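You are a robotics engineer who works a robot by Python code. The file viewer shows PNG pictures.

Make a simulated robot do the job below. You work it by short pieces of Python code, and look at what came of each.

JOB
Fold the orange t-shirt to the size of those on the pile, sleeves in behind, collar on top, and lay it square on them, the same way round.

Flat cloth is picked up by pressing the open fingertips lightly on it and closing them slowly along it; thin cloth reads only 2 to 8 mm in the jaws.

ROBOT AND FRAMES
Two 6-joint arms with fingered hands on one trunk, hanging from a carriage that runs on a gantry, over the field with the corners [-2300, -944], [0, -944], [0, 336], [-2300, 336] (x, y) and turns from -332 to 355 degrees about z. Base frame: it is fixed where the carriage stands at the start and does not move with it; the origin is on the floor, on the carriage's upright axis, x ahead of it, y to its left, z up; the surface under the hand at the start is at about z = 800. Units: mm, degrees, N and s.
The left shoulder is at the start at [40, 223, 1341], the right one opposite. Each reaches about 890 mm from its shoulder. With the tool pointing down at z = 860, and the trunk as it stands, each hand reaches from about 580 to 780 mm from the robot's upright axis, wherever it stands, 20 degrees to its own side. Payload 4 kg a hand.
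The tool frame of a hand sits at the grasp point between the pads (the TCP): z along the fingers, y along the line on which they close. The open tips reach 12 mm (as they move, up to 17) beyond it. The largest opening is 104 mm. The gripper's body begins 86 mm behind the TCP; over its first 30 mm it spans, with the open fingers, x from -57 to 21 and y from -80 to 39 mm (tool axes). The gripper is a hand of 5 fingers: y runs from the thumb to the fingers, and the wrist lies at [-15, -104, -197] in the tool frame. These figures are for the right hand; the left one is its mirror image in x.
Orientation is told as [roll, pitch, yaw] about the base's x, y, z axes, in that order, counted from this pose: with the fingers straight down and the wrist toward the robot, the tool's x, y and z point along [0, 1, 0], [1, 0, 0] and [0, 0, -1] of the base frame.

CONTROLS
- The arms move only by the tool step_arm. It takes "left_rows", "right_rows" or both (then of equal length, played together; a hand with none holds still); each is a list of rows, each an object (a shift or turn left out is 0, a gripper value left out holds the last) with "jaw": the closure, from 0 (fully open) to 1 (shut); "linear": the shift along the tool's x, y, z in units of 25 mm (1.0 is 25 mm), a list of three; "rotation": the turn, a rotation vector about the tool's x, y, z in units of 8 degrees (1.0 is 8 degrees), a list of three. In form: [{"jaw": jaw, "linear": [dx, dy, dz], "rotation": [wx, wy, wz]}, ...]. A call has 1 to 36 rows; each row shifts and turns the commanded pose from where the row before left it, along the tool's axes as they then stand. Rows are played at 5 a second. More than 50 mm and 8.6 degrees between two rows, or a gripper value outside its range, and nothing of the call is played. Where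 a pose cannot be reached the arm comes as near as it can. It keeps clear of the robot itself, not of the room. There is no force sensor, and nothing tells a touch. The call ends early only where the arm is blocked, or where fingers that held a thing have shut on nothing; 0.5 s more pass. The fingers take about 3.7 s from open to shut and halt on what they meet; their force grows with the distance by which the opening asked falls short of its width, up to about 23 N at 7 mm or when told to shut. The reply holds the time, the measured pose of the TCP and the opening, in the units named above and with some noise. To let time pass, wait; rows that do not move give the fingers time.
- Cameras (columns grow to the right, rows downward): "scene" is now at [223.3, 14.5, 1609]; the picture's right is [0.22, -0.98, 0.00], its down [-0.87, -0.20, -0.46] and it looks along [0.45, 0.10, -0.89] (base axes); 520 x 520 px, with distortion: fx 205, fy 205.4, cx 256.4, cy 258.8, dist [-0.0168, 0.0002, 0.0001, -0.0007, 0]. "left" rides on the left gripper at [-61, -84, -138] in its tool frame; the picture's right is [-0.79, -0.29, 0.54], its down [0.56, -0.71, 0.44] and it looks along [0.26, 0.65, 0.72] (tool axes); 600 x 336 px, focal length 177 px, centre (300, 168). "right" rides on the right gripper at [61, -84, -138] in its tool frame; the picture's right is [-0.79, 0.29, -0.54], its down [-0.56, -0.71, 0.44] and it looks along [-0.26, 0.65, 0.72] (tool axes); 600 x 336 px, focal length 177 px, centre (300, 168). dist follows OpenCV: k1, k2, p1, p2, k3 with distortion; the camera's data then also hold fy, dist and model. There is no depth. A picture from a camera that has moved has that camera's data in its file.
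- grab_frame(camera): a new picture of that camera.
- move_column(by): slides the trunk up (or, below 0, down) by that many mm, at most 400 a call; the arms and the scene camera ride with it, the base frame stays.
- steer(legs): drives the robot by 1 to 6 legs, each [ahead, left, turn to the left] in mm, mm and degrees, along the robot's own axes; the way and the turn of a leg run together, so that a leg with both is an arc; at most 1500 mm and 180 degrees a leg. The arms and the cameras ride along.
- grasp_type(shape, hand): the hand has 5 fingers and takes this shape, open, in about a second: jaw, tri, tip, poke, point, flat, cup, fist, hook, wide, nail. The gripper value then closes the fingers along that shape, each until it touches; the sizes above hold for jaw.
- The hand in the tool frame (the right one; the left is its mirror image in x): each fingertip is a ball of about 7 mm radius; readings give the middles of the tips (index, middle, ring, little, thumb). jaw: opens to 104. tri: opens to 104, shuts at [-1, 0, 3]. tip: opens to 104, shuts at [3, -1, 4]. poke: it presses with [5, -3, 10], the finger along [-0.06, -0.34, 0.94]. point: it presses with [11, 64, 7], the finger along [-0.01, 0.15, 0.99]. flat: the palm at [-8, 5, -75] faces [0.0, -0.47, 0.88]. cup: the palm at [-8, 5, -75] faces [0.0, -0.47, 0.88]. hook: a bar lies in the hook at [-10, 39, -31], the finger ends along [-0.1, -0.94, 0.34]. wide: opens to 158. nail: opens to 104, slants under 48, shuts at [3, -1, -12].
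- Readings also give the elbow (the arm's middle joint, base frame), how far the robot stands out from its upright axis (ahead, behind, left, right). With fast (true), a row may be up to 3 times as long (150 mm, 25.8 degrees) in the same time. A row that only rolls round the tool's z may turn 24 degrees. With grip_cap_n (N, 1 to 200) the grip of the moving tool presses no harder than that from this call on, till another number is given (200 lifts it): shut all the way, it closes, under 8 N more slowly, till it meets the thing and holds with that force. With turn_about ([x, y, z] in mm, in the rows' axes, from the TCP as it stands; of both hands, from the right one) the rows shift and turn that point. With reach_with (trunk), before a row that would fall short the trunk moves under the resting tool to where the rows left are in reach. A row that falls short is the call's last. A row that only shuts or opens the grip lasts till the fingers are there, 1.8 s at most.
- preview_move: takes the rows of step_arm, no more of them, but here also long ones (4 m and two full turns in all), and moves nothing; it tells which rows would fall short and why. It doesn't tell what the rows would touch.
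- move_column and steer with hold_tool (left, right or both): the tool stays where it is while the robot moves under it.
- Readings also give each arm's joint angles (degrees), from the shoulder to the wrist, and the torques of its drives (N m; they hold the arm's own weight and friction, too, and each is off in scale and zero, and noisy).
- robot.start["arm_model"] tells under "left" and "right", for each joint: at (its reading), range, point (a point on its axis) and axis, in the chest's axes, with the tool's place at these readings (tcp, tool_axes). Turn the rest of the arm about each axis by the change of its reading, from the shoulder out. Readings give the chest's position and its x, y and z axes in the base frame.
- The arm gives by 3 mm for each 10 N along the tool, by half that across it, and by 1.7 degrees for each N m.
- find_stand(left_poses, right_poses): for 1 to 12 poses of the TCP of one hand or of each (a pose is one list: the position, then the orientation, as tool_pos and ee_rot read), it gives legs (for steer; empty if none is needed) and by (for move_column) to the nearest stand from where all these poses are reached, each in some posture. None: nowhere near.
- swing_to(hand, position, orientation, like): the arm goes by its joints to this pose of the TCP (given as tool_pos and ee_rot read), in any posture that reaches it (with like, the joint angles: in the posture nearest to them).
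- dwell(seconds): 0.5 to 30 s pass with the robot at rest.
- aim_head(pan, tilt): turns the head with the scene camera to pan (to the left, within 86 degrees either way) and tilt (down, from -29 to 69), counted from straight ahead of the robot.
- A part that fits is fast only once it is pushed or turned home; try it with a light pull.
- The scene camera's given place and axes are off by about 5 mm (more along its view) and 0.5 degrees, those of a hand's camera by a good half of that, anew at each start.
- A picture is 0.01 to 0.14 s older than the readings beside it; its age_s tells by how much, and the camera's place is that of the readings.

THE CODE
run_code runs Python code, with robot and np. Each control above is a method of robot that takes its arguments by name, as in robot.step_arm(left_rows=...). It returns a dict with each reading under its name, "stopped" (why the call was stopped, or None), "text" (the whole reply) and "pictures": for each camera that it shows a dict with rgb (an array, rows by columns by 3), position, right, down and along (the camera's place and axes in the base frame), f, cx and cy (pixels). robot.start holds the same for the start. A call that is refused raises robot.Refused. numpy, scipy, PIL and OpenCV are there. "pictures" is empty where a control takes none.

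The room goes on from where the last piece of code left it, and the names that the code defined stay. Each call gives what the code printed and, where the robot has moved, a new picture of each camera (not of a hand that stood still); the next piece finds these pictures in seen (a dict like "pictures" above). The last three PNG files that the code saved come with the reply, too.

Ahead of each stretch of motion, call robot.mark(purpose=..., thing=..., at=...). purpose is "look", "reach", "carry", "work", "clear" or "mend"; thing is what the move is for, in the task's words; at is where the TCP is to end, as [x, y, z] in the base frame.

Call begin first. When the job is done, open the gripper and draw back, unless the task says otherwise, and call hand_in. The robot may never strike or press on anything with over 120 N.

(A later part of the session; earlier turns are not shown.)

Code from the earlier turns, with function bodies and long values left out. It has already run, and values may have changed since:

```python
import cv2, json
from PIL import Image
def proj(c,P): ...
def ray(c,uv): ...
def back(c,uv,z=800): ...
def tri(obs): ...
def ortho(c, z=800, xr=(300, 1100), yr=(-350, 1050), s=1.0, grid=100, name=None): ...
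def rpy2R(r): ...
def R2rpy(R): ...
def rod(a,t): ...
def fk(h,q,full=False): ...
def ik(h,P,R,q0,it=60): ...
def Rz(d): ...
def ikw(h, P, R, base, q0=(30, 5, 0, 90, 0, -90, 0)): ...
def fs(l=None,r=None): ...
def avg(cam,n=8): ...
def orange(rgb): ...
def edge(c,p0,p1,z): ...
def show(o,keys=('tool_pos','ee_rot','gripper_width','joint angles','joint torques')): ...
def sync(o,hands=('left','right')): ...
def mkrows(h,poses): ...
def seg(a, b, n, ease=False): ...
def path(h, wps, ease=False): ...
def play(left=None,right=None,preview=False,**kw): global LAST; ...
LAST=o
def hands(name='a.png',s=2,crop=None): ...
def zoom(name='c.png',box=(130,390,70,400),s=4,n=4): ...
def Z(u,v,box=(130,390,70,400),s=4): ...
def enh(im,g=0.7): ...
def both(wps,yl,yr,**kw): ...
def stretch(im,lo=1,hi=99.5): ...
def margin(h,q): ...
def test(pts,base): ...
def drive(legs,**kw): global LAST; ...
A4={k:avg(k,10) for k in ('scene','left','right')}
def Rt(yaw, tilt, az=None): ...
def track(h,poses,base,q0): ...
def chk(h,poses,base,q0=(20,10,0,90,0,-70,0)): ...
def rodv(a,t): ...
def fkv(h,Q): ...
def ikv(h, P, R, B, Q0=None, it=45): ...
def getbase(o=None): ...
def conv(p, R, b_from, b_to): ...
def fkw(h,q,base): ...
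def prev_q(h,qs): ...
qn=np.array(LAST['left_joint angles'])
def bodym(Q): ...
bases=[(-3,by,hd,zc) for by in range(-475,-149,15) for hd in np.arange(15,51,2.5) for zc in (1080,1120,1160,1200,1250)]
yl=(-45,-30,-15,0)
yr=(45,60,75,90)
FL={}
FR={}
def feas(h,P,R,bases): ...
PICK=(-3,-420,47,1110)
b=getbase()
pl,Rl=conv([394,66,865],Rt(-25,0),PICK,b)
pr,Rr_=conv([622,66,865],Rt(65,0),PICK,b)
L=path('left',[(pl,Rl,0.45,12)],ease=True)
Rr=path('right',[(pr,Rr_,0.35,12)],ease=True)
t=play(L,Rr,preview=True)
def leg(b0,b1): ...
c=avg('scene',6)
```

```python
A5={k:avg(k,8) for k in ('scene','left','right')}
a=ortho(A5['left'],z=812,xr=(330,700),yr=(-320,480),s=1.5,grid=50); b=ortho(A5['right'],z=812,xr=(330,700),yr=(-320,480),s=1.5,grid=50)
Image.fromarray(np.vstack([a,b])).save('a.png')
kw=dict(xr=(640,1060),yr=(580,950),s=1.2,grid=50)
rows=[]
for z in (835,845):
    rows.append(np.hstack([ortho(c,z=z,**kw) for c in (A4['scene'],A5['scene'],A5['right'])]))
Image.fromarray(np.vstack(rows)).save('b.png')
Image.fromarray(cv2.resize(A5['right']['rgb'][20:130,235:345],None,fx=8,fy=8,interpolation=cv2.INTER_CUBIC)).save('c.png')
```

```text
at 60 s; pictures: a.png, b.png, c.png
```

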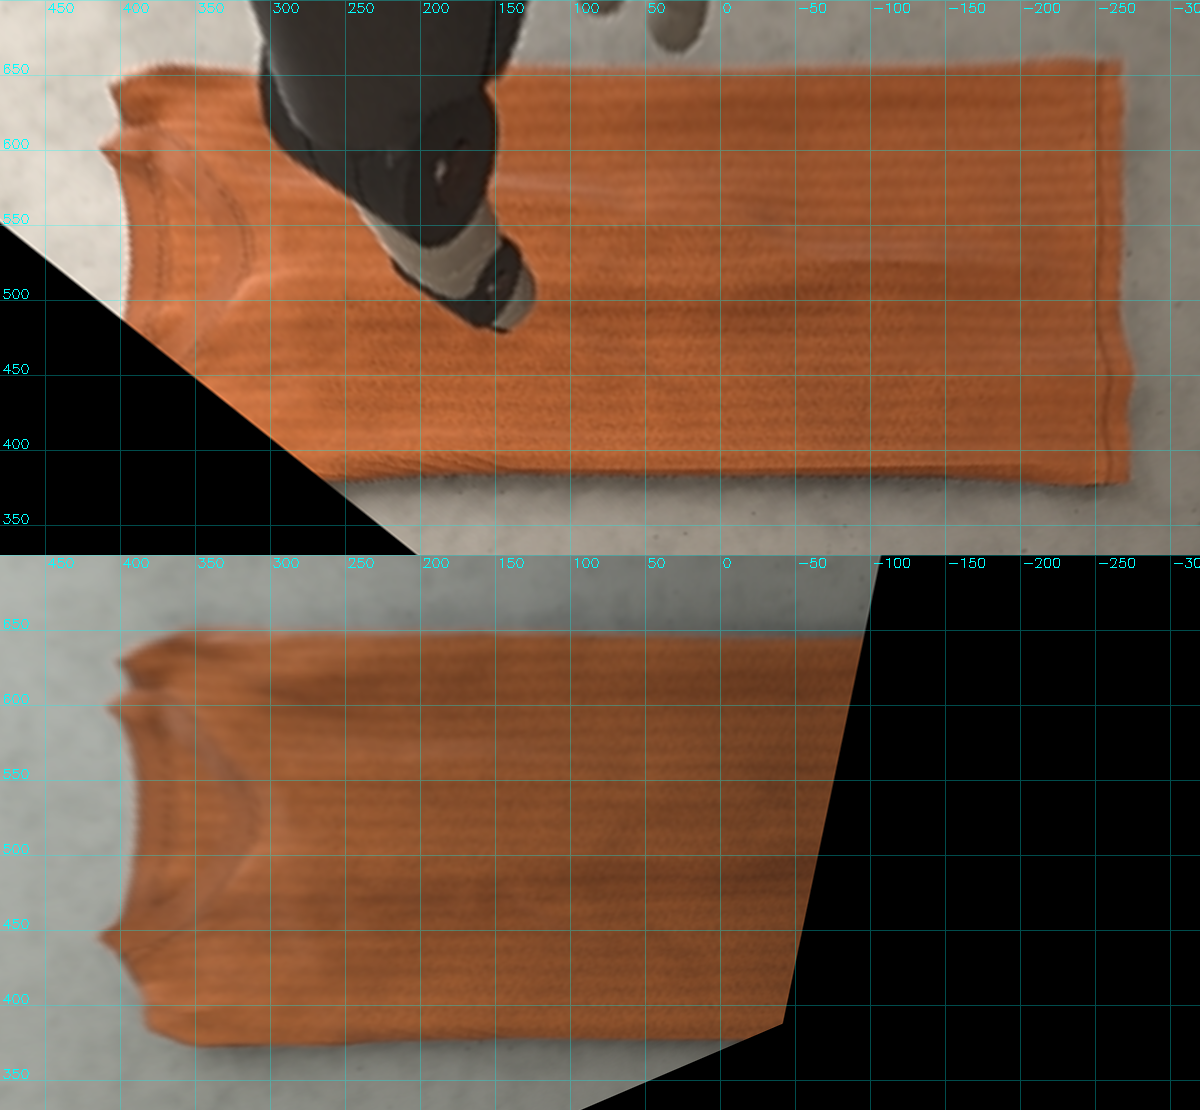

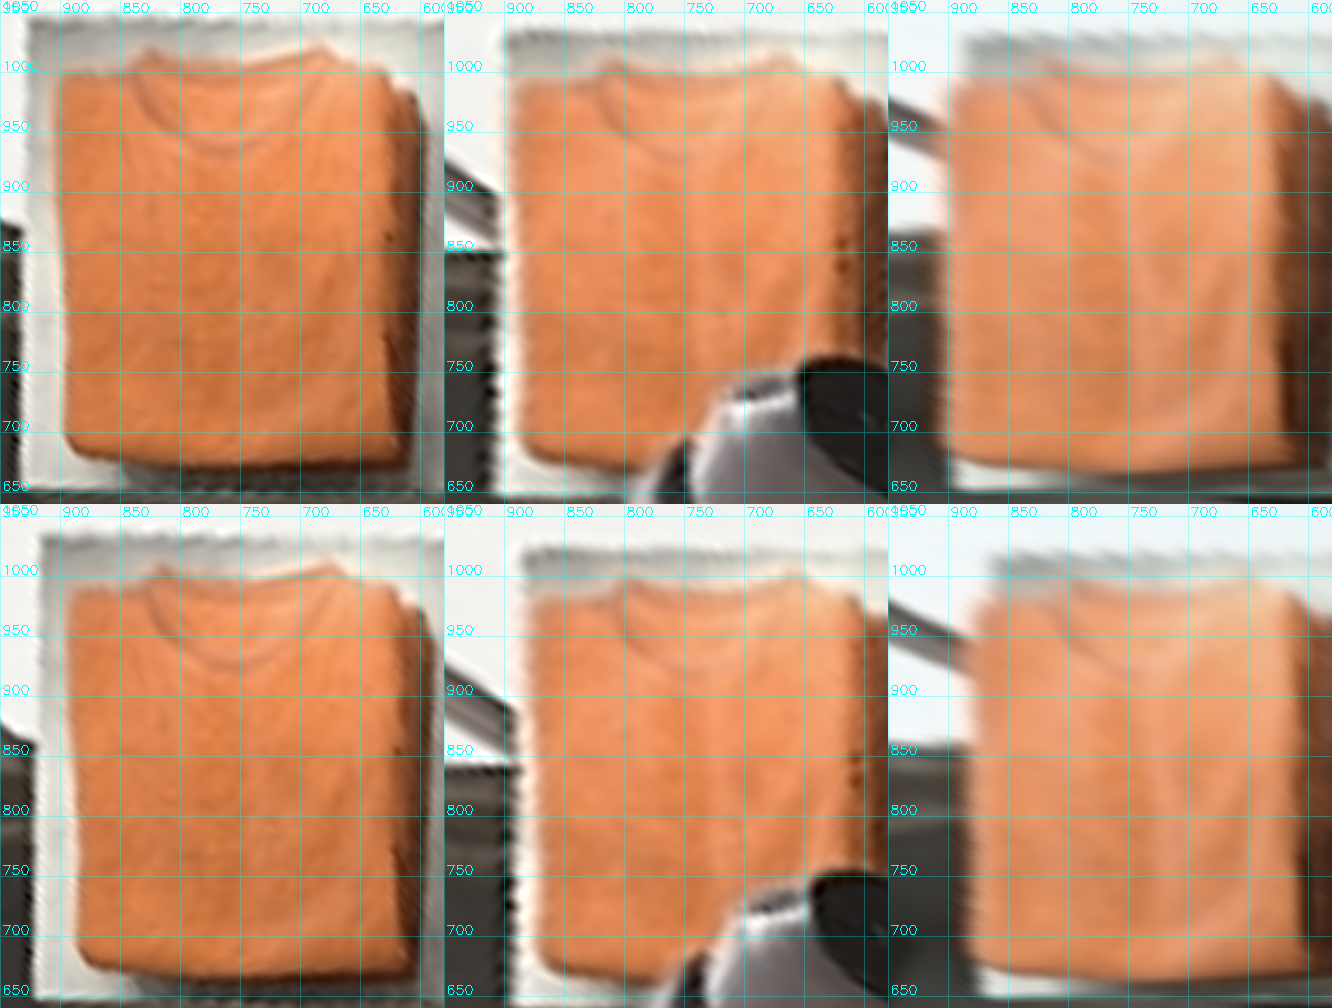

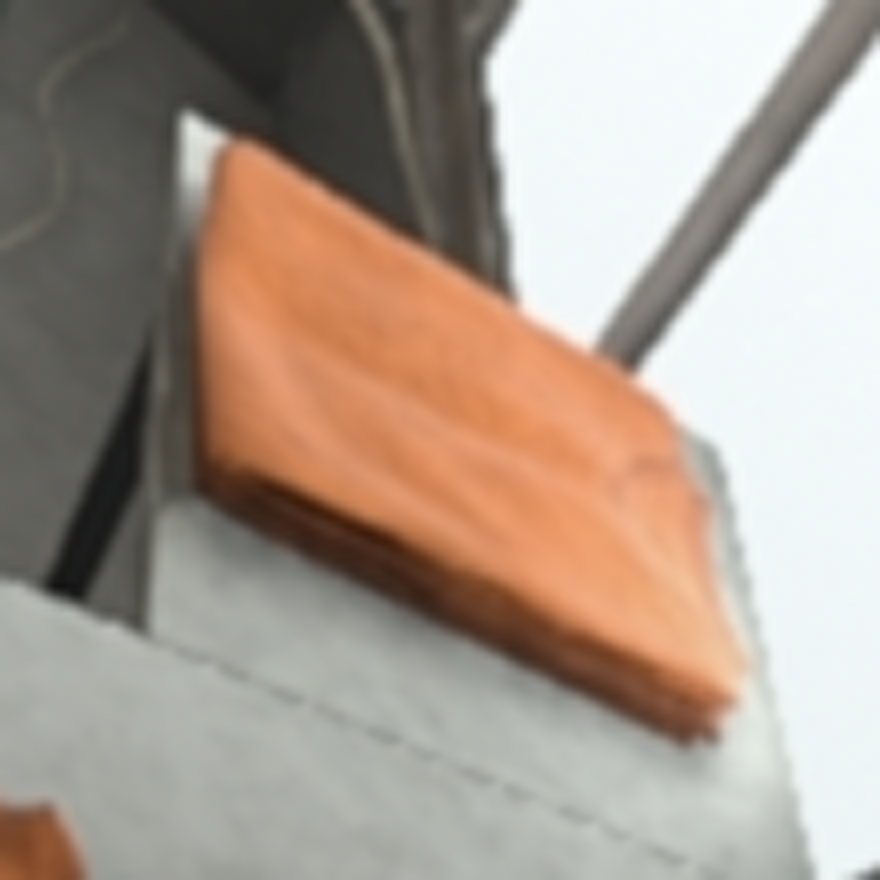

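```python
def column(by,**kw):
    global LAST
    o=robot.move_column(by=by,**kw); LAST=o; sync(o); return o
robot.mark(purpose='reach',thing='orange t-shirt, both edges at the middle line',at=[391,71,814])
o=column(-225); show(o)
L=path('left',[([391,71,835],Rt(-25,3),0.55,4),([391,71,813.5],None,None,4)]); Rr=path('right',[([614,60,836],Rt(65,0),0.40,4),([614,60,815],None,None,4)])
t=play(L,Rr,preview=True); print(t[:400])
if t.startswith('every'):
    o=play(L,Rr); show(o); print(o['left_fingertips'],o['right_fingertips'])
hands()
```

```text
t 62.9 stopped None base [-0.1, -428.4, 46.6] chest [-0.6, -428.7, 1116.0]
  left [397.9, 56.0, 871.3] [0.2, 0.1, -25.2] 56.8 [51.8, -16.3, 0.0, 74.6, 22.5, -106.8, -50.3] [19.95, -4.63, 0.88, 7.1, -0.03, 0.83, -0.13] | cmd [397.9  56.  871.3]
  right [625.3, 54.9, 871.9] [-0.2, 0.1, 64.7] 67.3 [71.8, -10.4, 0.0, 30.2, 2.2, -65.8, -9.3] [22.21, -1.61, 0.21, 6.89, -0.79, 0.75, 0.01] | cmd [625.3  54.9 871.9]
every row is in reach
left fingertips at the last pose, as now bent (base frame): [[419.0, 48.0, 811.0], [428.0, 65.0, 811.0], [436.0, 82.0, 815.0], [444.0, 103.0, 827.0], [358.0, 86.0, 808.0]]
right fingertips at the last pose, as now bent (base frame): [[623.0, 101.0, 810.0], [640.0, 93.0, 810.0], [658.0, 85.0, 814.0], [679.0, 76.0, 826.0], [596.0, 22.0, 811.0]]
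t 65.0 stopped None base [-0.2, -428.4, 46.6] chest [-0.5, -428.7, 1116.1]
  left [391.3, 71.1, 813.6] [-0.1, -3.0, -24.8] 46.9 [47.2, -12.6, 0.0, 72.3, 27.2, -99.6, -54.2] [18.83, -3.29, 0.75, 7.29, -0.04, 0.67, -0.13] | cmd [391.   71.  813.5]
  right [614.1, 60.8, 815.2] [-0.2, 0.1, 64.7] 62.4 [69.2, -11.3, 0.0, 24.8, 1.1, -57.8, -8.9] [20.68, -1.05, 0.21, 6.86, -0.79, 0.58, 0.0] | cmd [614.  60. 815.]
[[-8.2, 30.8, 4.3], [10.1, 29.6, 4.2], [29.3, 30.9, 0.1], [49.6, 31.3, -11.5], [1.2, -31.6, 2.8]] [[8.8, 37.9, 4.0], [-10.4, 38.2, 4.2], [-28.7, 39.6, 0.1], [-50.9, 38.8, -11.4], [0.7, -39.1, 2.4]]
at 65 s; pictures: scene, right, left, a.png
```

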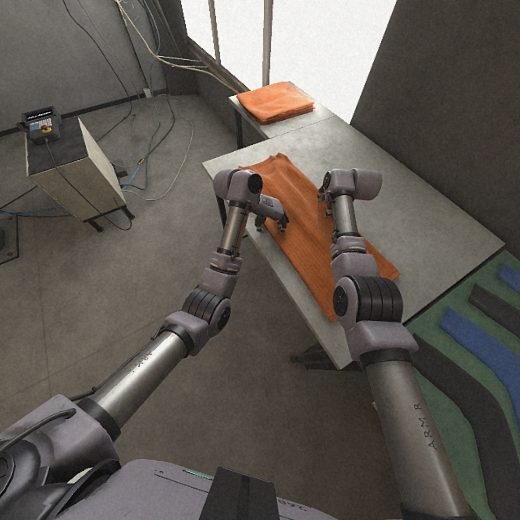

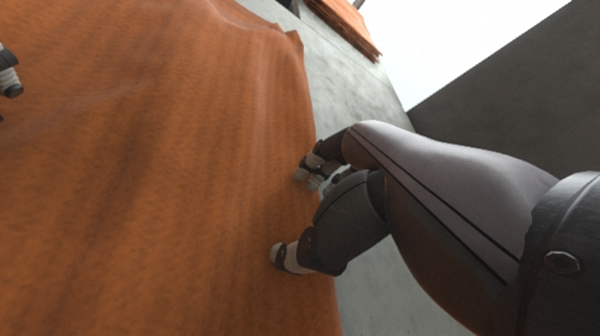

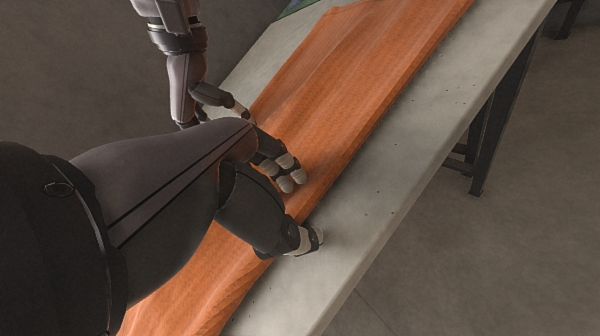

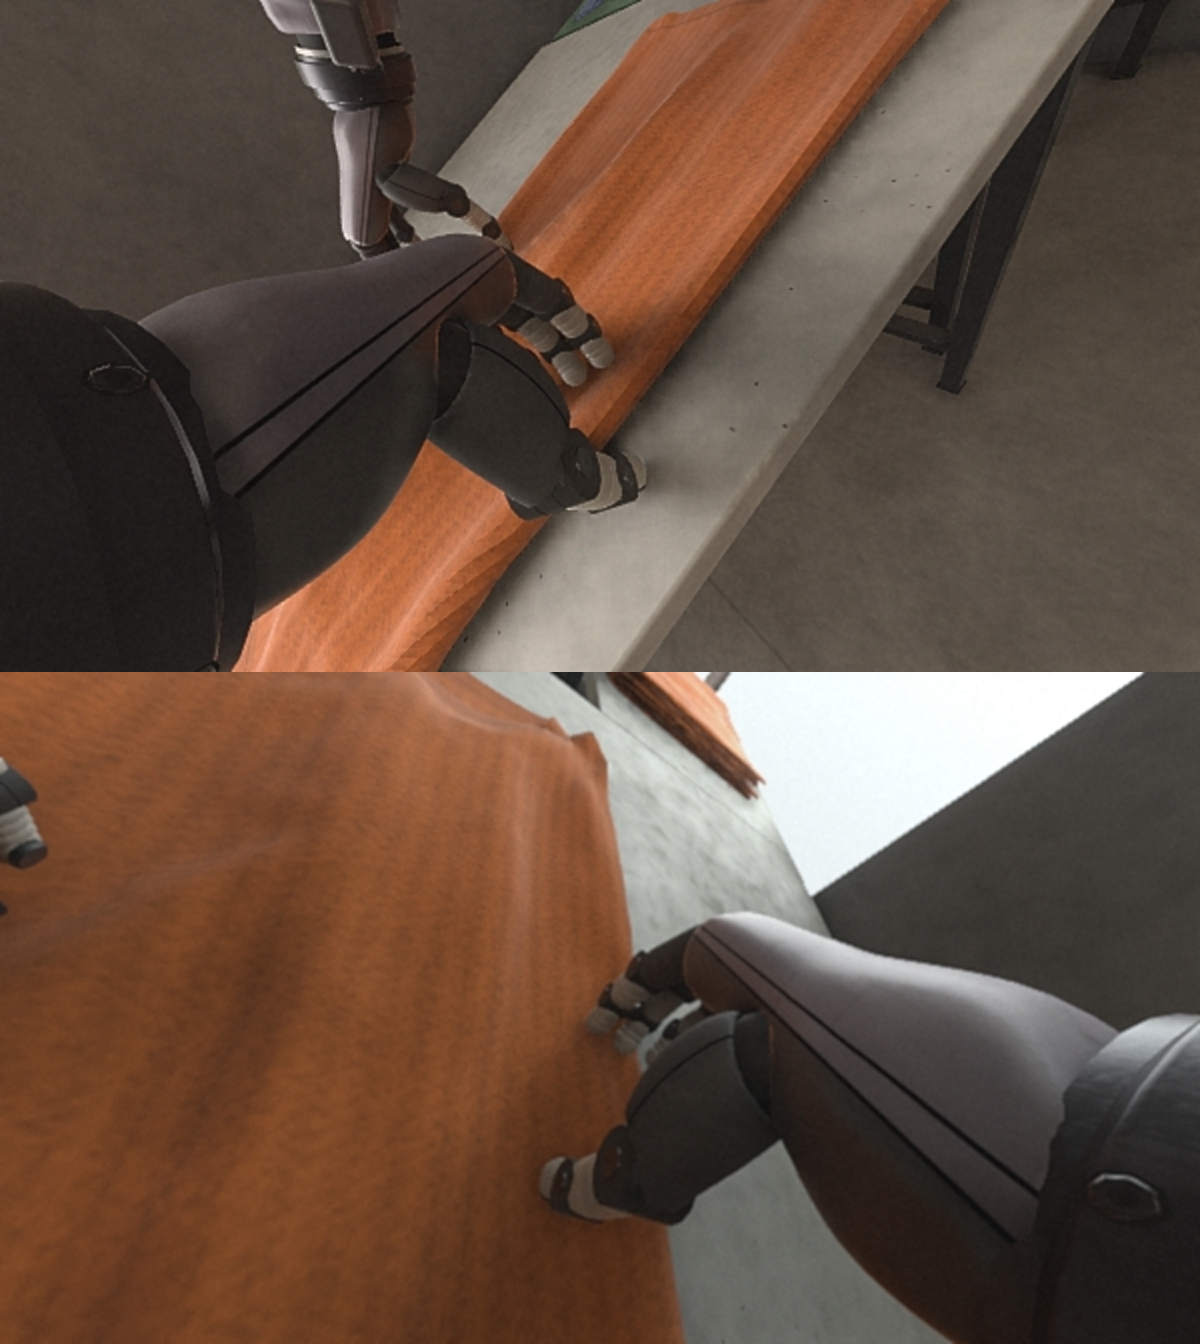

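```python
L=path('left',[([391,71,811.5],None,None,2),([409,63,811.5],None,1.0,14),(None,None,1.0,2)]); Rr=path('right',[([614,60,812.3],None,None,2),(None,None,1.0,14),(None,None,1.0,2)])
t=play(L,Rr,preview=True); print(t[:60])
if t.startswith('every'):
    o=play(L,Rr); show(o); print(o['left_fingertips'],o['right_fingertips'])
hands(); zoom(box=(120,350,190,420),s=5);
```

```text
every row is in reach
left fingertips at the last pose, as n
t 69.0 stopped None base [-0.2, -428.4, 46.6] chest [-0.3, -428.0, 1116.0]
  left [408.4, 64.3, 813.5] [0.0, -3.0, -24.7] 10.6 [48.5, -14.3, 0.0, 69.2, 25.6, -97.5, -54.2] [17.47, -5.03, 0.53, 5.25, -0.03, 0.49, -0.12] | cmd [409.   63.  811.5]
  right [614.9, 62.1, 814.4] [-0.2, -0.1, 64.7] 10.6 [69.2, -11.3, 0.0, 24.5, 1.2, -57.3, -8.9] [19.08, -1.21, 0.24, 4.9, -0.72, 0.18, -0.05] | cmd [614.   60.  812.3]
[[-7.0, 12.7, 3.8], [10.5, 12.7, 3.2], [27.3, 7.9, 0.5], [45.5, 8.6, -11.4], [-0.9, -2.0, -1.2]] [[7.0, 13.3, 4.0], [-9.4, 12.8, 3.8], [-26.7, 8.7, -0.4], [-45.5, 9.2, -11.8], [2.1, -4.8, 0.4]]
at 69 s; pictures: scene, right, left, a.png, c.png
```

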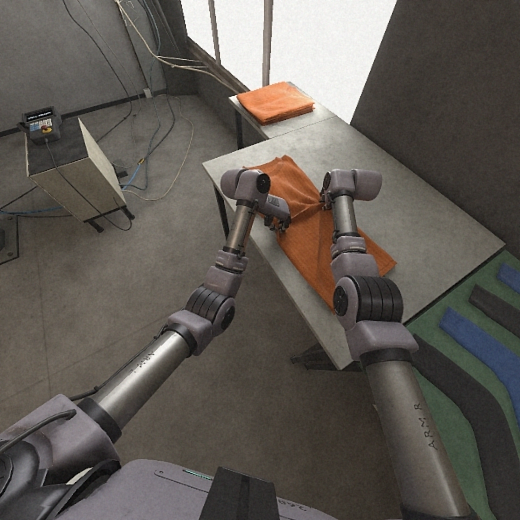

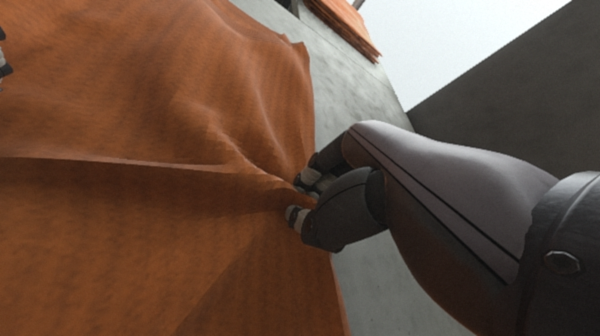

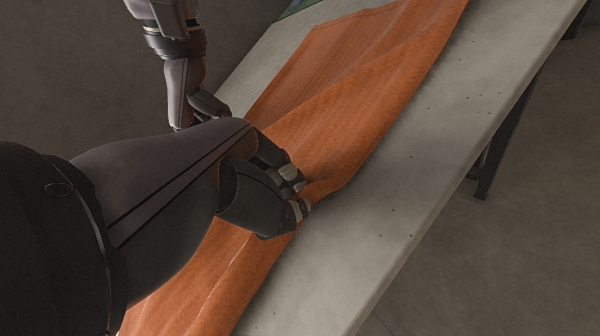

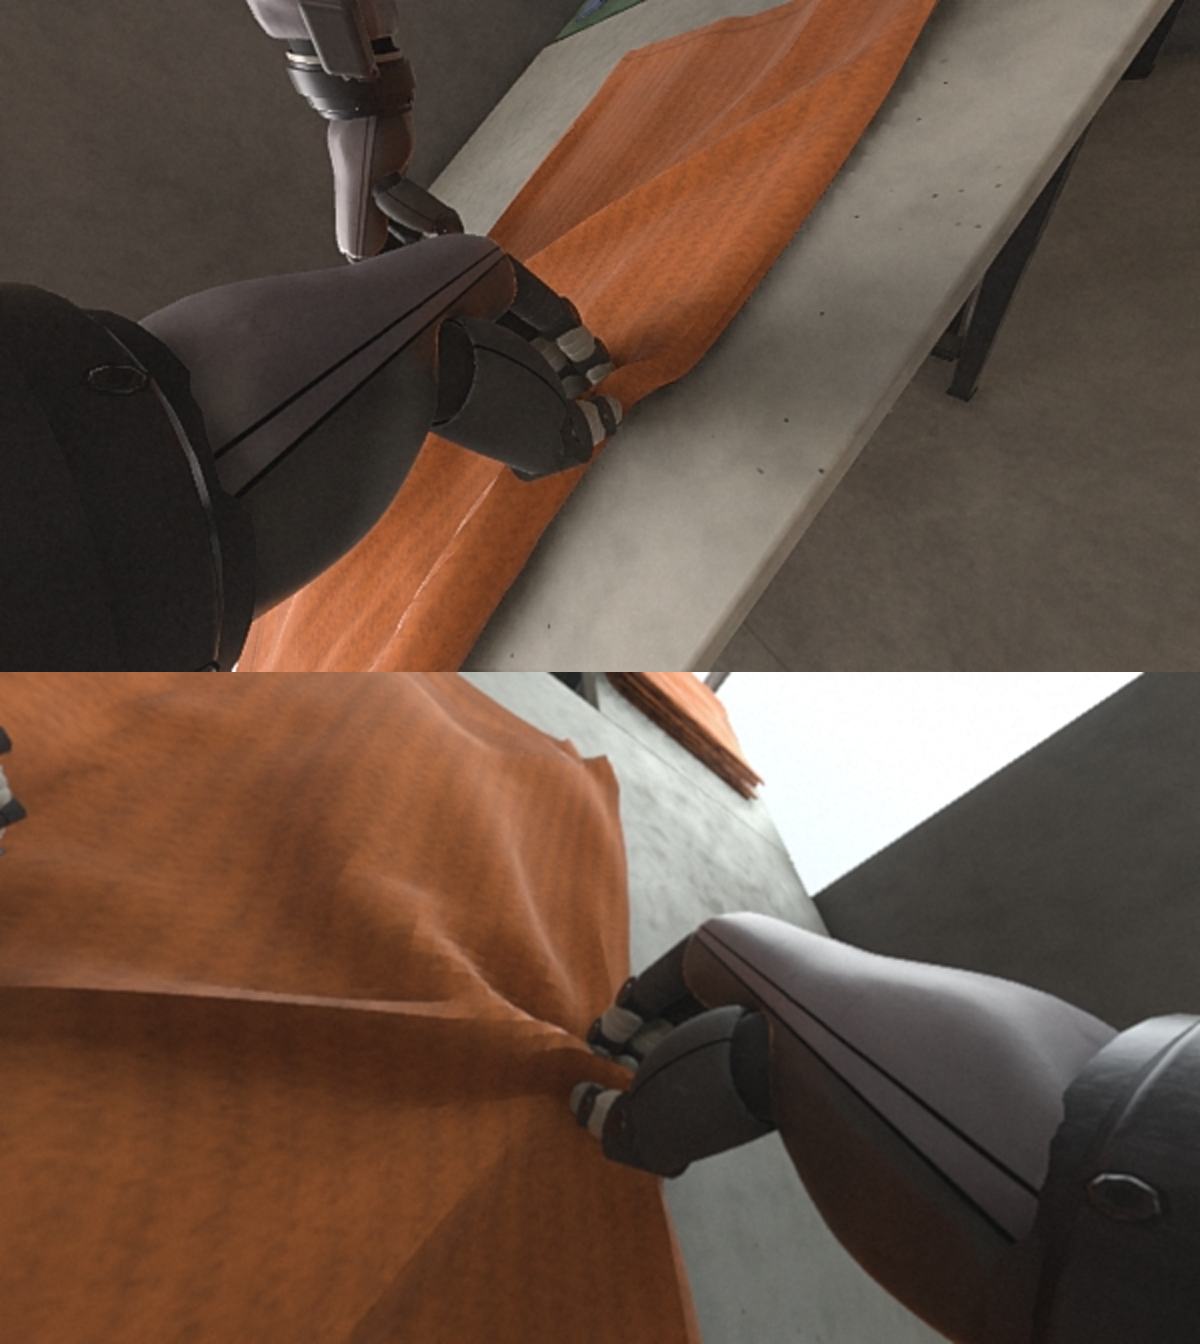

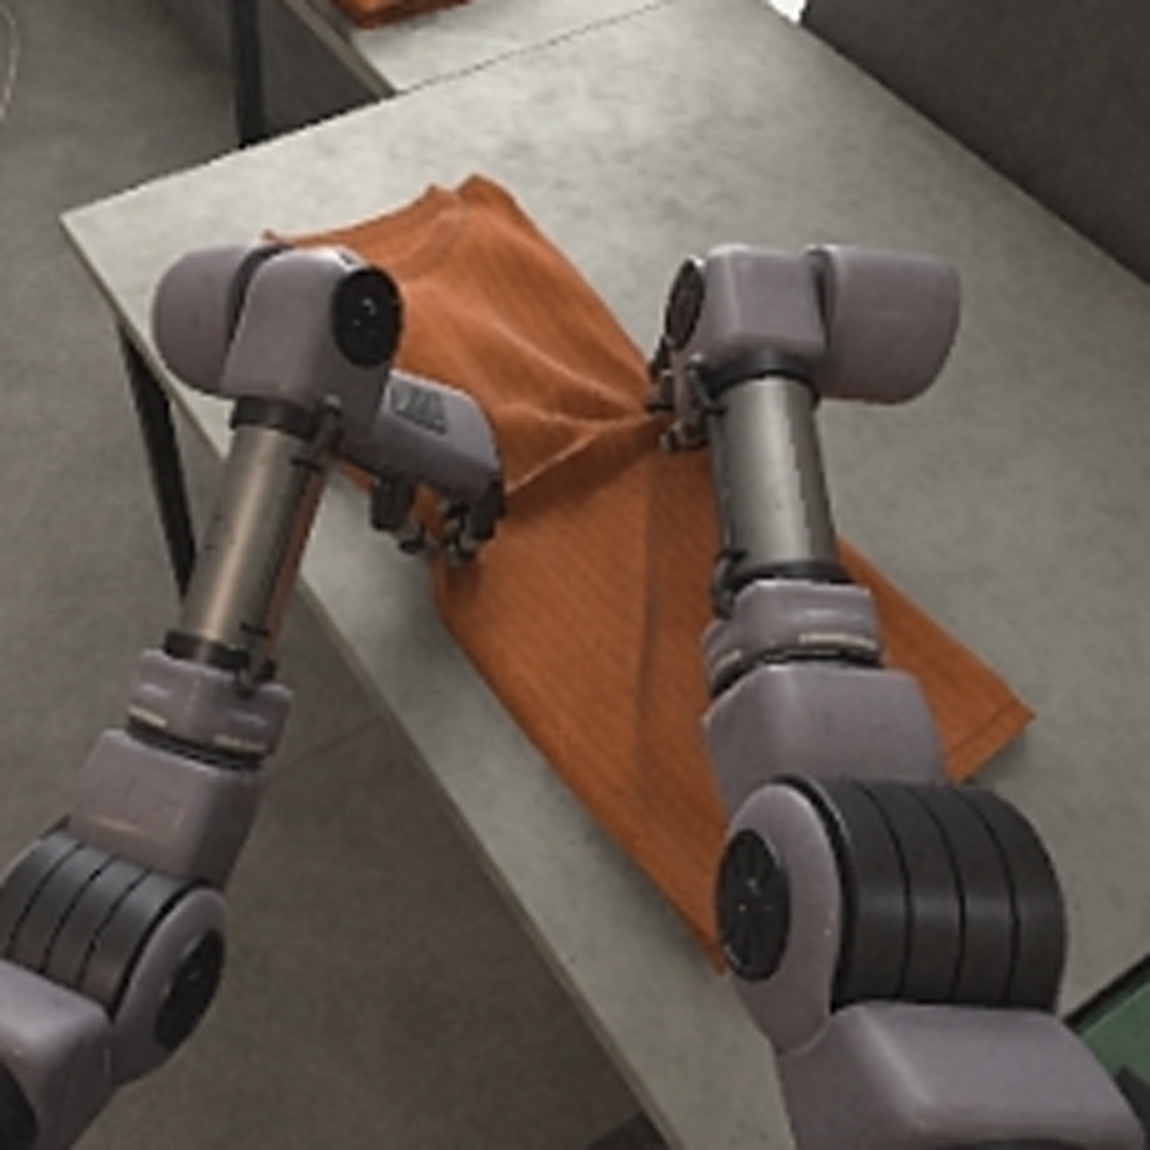

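```python
robot.mark(purpose='work',thing='orange t-shirt, lift the middle line for the half fold',at=[405,62,1230])
L=path('left',[([404,62,860],Rt(-25,0),None,4)]); Rr=path('right',[([618,61,860],None,None,4)])
t=play(L,Rr,preview=True); print(t[:60])
o=play(L,Rr); show(o)
o=column(150); show(o)
hands(); zoom(box=(120,350,190,420),s=5);
```

```text
every row is in reach
left fingertips at the last pose, as n
t 70.4 stopped None base [-0.1, -428.4, 46.6] chest [-0.6, -428.8, 1116.0]
  left [403.7, 61.9, 860.0] [0.0, 0.2, -25.0] 5.3 [52.5, -15.7, 0.0, 71.1, 22.8, -104.2, -51.2] [20.64, -4.99, 0.84, 6.79, -0.09, 0.53, -0.12] | cmd [404.  62. 860.]
  right [618.3, 61.3, 858.9] [-0.2, 0.1, 64.6] 9.9 [71.7, -11.2, 0.0, 27.8, 1.5, -63.3, -8.6] [22.87, -0.73, 0.28, 7.24, -0.9, 0.88, 0.0] | cmd [618.  61. 860.]
t 72.8 stopped None base [-0.2, -428.4, 46.6] chest [-0.9, -429.0, 1265.2]
  left [403.1, 61.0, 1008.1] [-0.1, 0.2, -25.0] 4.0 [52.3, -15.8, 0.0, 71.2, 22.7, -104.2, -51.2] [21.11, -4.5, 0.52, 7.54, -0.02, 0.54, -0.08] | cmd [ 403.1   61.  1008.1]
  right [617.4, 60.6, 1007.3] [-0.2, 0.2, 64.6] 8.6 [71.3, -11.2, 0.0, 28.5, 1.4, -63.6, -8.6] [23.51, -1.6, 0.24, 7.67, -0.93, 0.7, 0.06] | cmd [ 617.4   60.6 1007.3]
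at 74 s; pictures: scene, right, left, a.png, c.png
```

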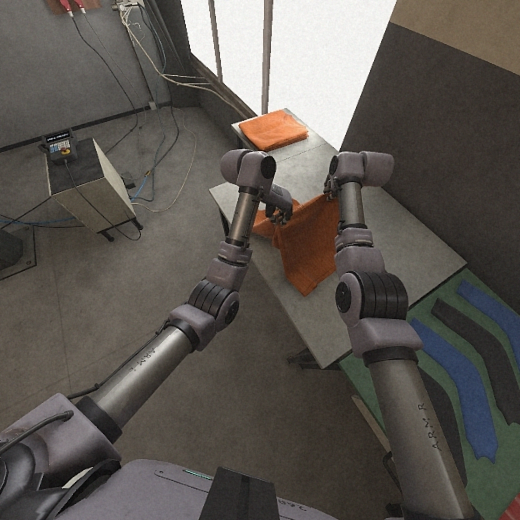

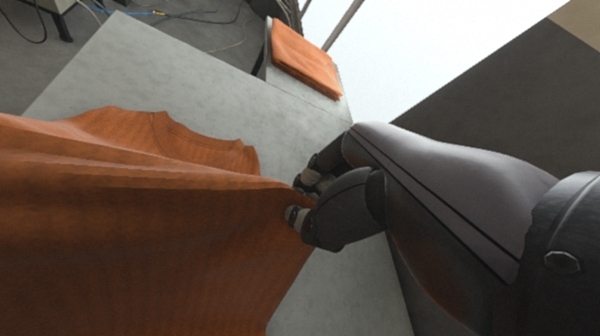

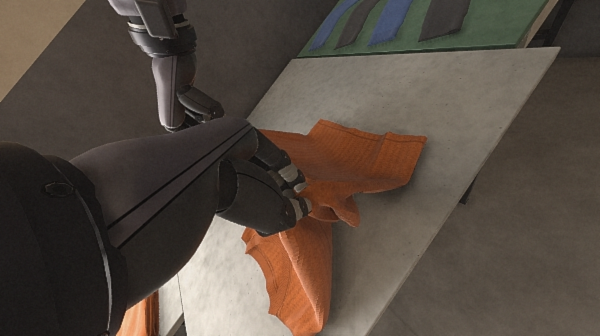

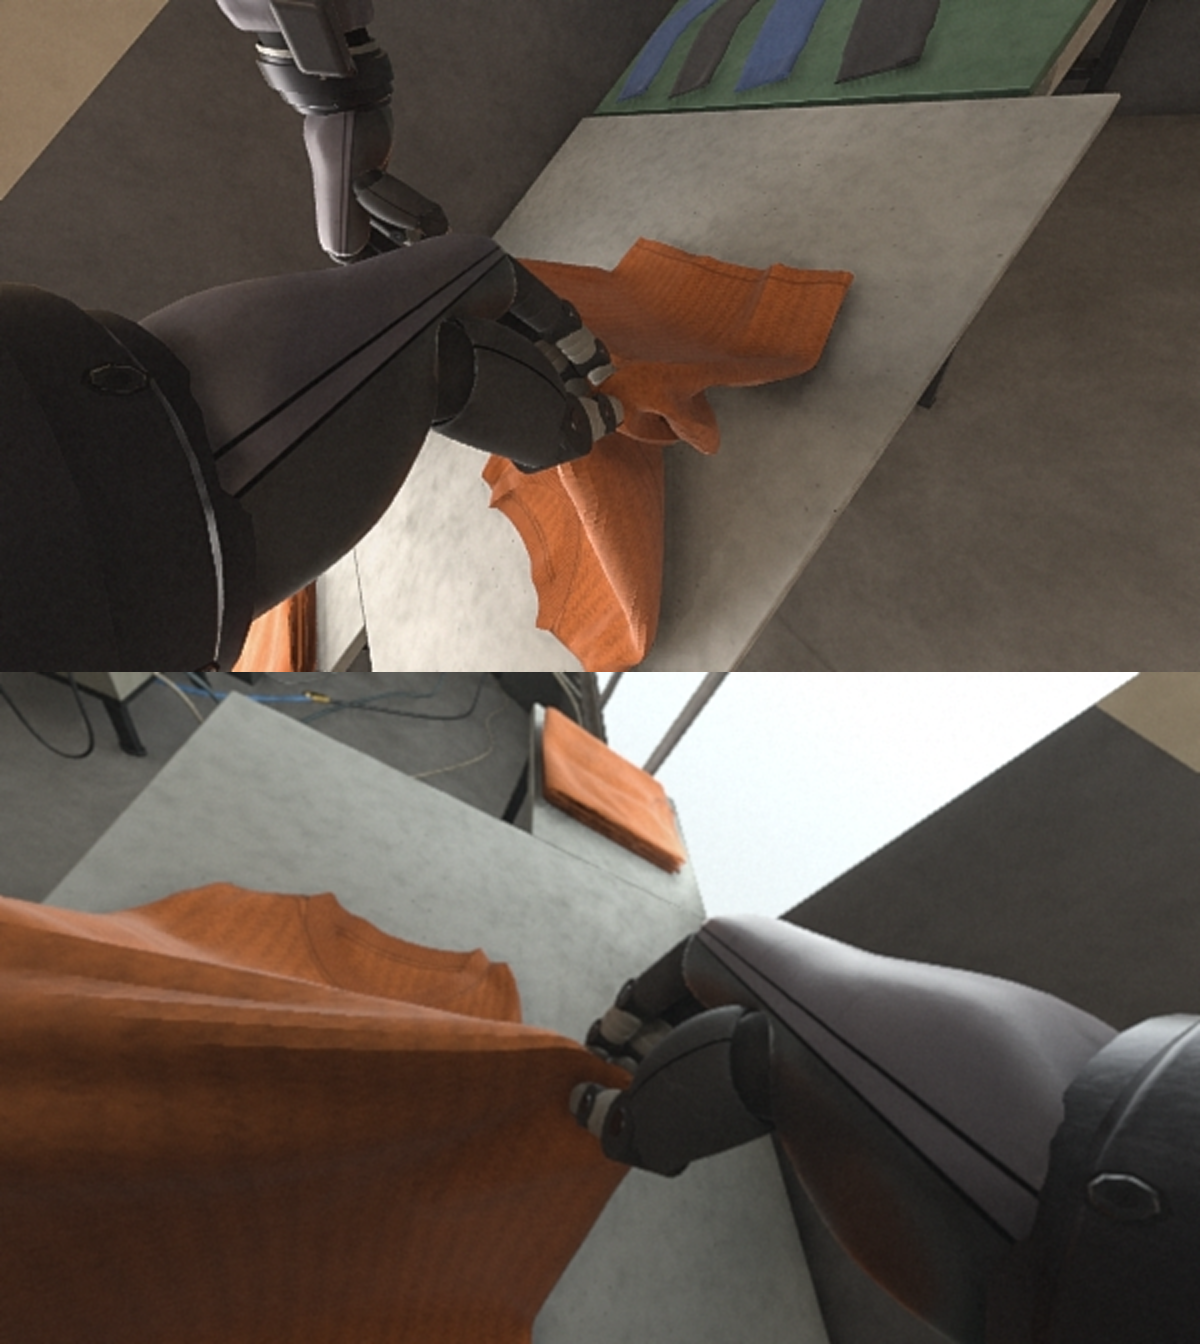

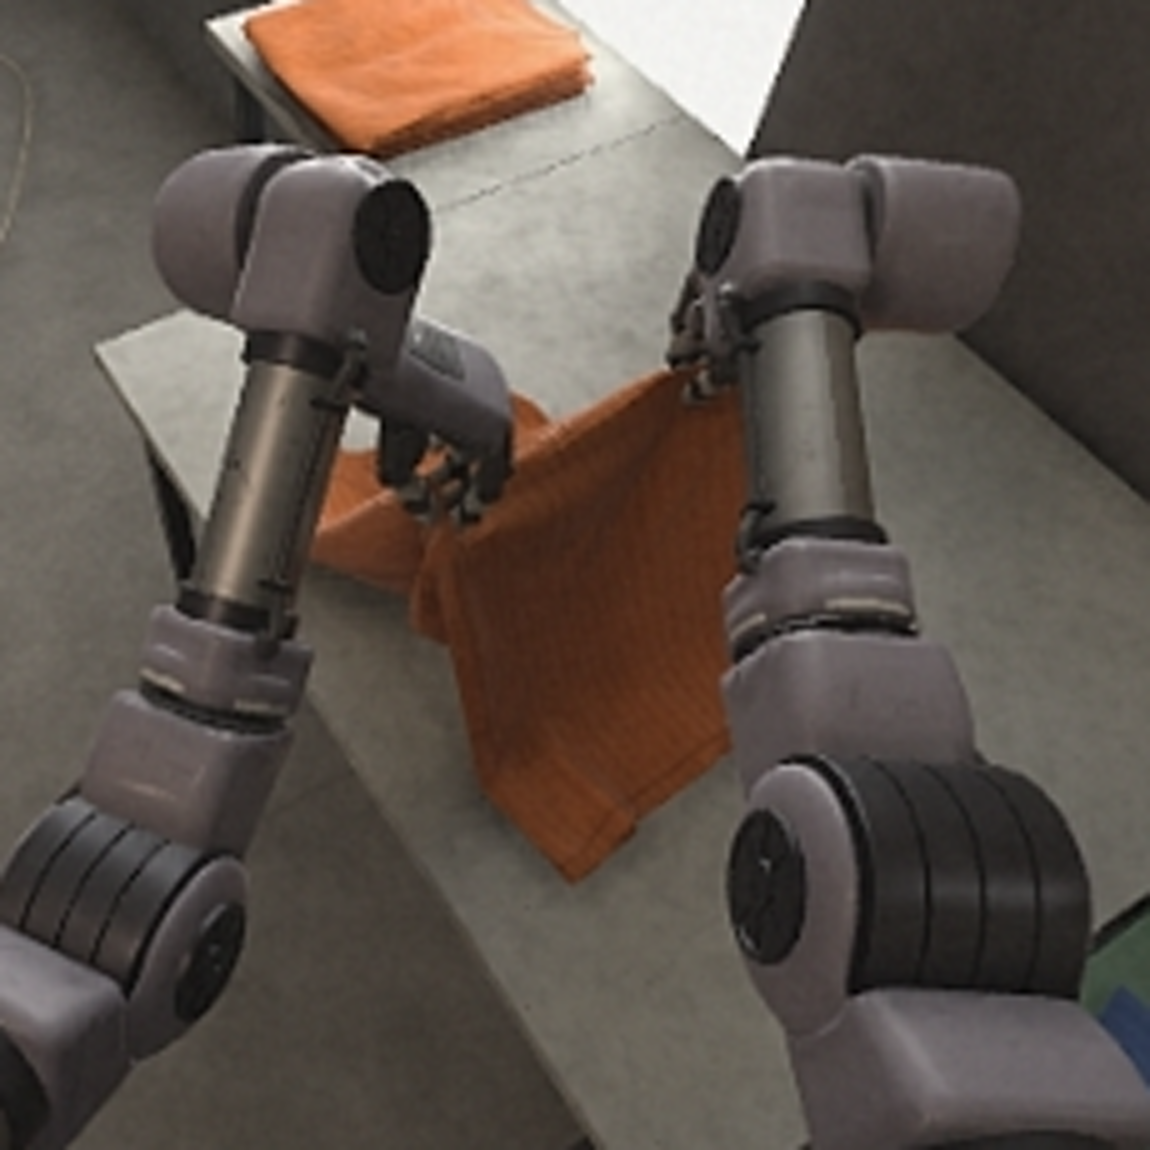

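```python
A6={k:avg(k,10) for k in ('scene','left','right')}
Image.fromarray(enh(cv2.resize(A6['left']['rgb'][110:300,240:440],None,fx=6,fy=6,interpolation=cv2.INTER_CUBIC),0.8)).save('a.png')
Image.fromarray(enh(cv2.resize(A6['scene']['rgb'][185:305,240:350],None,fx=9,fy=9,interpolation=cv2.INTER_CUBIC),0.7)).save('b.png')
print(tri([(A6['left'],(356,226)),(A6['scene'],(278.5,248.5))]))
print(back(A6['left'],(426,137),806),back(A6['left'],(320,119),806),back(A6['left'],(385,132),812))
```

```text
(array([418.8,  52.3, 834.6]), [array([-2. , -1.8]), array([-0.9,  0.5])])
[ 414.6 -157.5  806. ] [ 682.3 -127.6  806. ] [ 485.8 -141.2  812. ]
at 78 s; pictures: a.png, b.png
```

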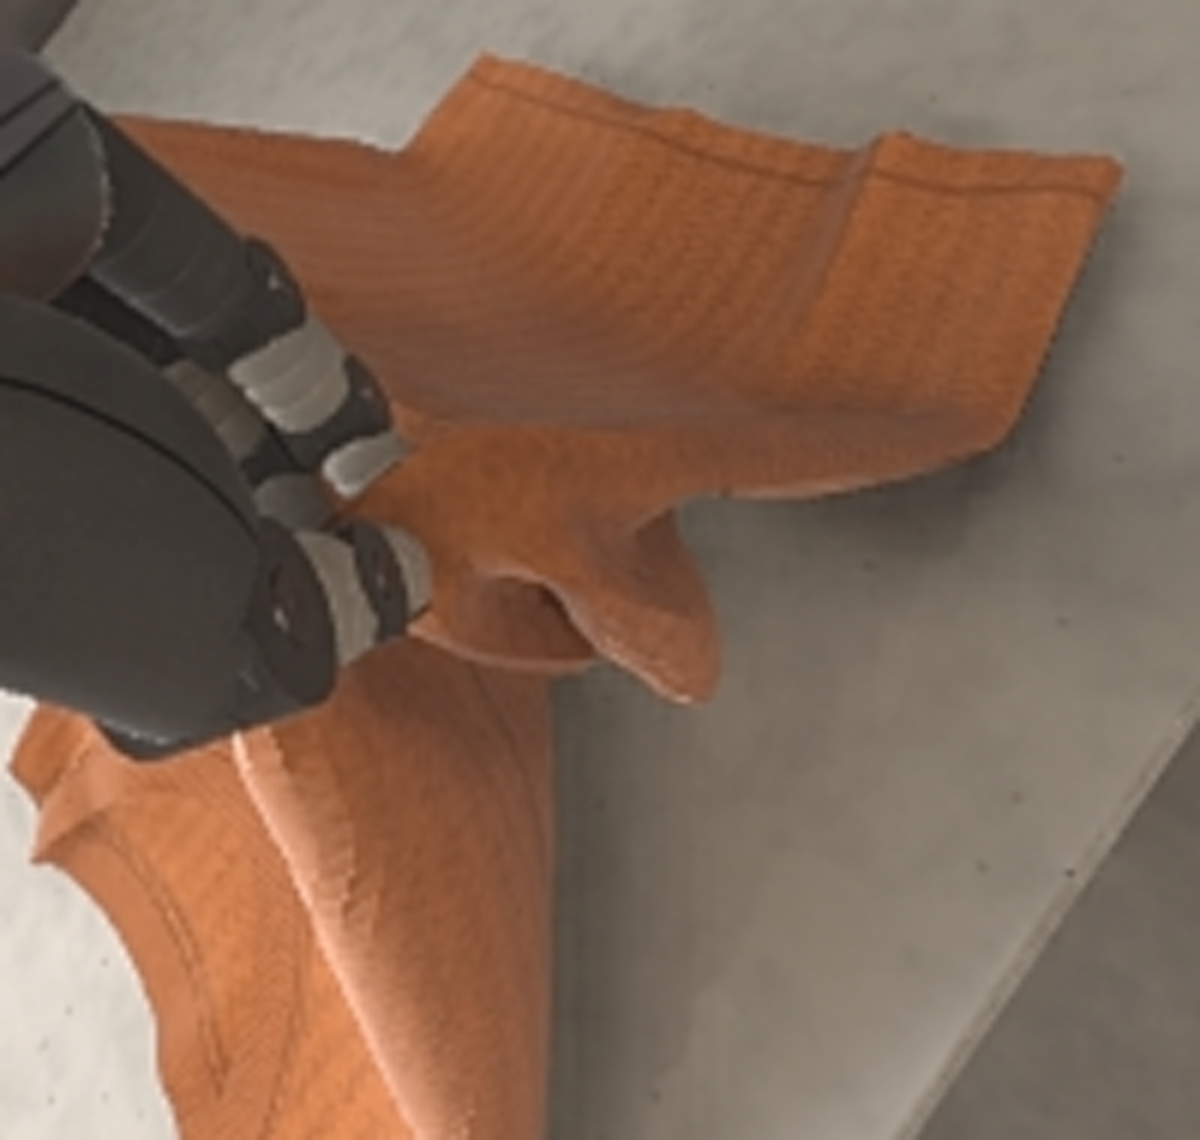

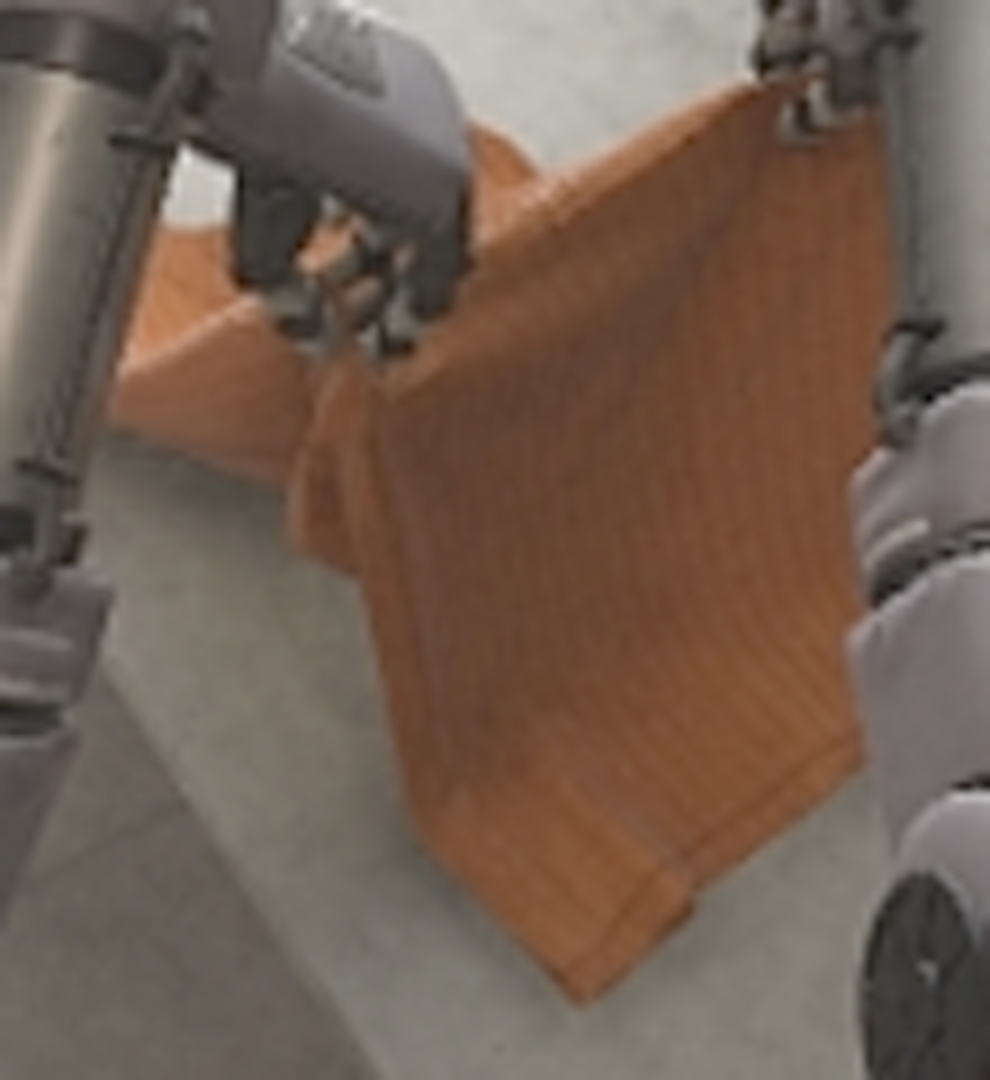

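```python
o=robot.grab_frame(camera='left'); show(o); print(o['left_fingertips'],o['right_fingertips'])
im=o['pictures']['left']['rgb']
Image.fromarray(enh(cv2.resize(A6['left']['rgb'][160:240,270:350],None,fx=12,fy=12,interpolation=cv2.INTER_CUBIC),0.7)).save('a.png')
Image.fromarray(enh(cv2.resize(A6['scene']['rgb'][200:250,255:305],None,fx=18,fy=18,interpolation=cv2.INTER_CUBIC),0.6)).save('b.png')
```

```text
Traceback (most recent call last):
  File "code39", line 2, in <module>
    o=robot.grab_frame(camera='left'); show(o); print(o['left_fingertips'],o['right_fingertips'])
                                       ~~~~^^^
  File "code7", line 5, in show
    print('t',o['clock'],'stopped',o['stopped'],'base',o['robot x, y, heading'],'chest',o['chest position'])
              ~^^^^^^^^^
KeyError: 'clock'
at 82 s; pictures: none, as the robot has not moved
```

```python
o=robot.dwell(seconds=0.5); LAST=o; show(o); print(o['left_fingertips'],o['right_fingertips'])
A7={k:avg(k,4) for k in ('scene','left')}
a=enh(cv2.resize(A6['left']['rgb'][160:250,270:380],None,fx=6,fy=6,interpolation=cv2.INTER_CUBIC),0.7)
b=enh(cv2.resize(A7['left']['rgb'][160:250,270:380],None,fx=6,fy=6,interpolation=cv2.INTER_CUBIC),0.7)
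Image.fromarray(np.hstack([a,b])).save('a.png')
Image.fromarray(enh(cv2.resize(A7['scene']['rgb'][200:255,255:305],None,fx=18,fy=18,interpolation=cv2.INTER_CUBIC),0.6)).save('b.png')
```

```text
t 86.2 stopped None base [-0.1, -428.4, 46.6] chest [-0.7, -428.9, 1265.2]
  left [403.4, 61.3, 1009.0] [0.0, 0.2, -25.0] 4.0 [52.4, -15.8, 0.0, 71.3, 22.8, -104.3, -51.2] [21.12, -4.39, 0.74, 7.56, 0.0, 0.63, -0.07] | cmd [ 403.1   61.  1008.1]
  right [617.6, 61.0, 1008.3] [-0.2, 0.1, 64.7] 8.6 [71.4, -11.2, 0.0, 28.5, 1.4, -63.7, -8.6] [22.91, -1.22, 0.22, 7.46, -0.9, 0.76, 0.03] | cmd [ 617.4   60.6 1007.3]
[[-7.3, 12.2, 5.4], [9.7, 10.9, 4.0], [26.0, 5.4, 1.0], [44.5, 6.5, -12.2], [-0.4, -2.2, 0.8]] [[7.0, 13.3, 4.0], [-9.9, 12.3, 4.3], [-25.9, 6.7, 0.6], [-45.0, 6.5, -11.5], [0.7, -6.0, 0.4]]
at 86 s; pictures: scene, a.png, b.png
```

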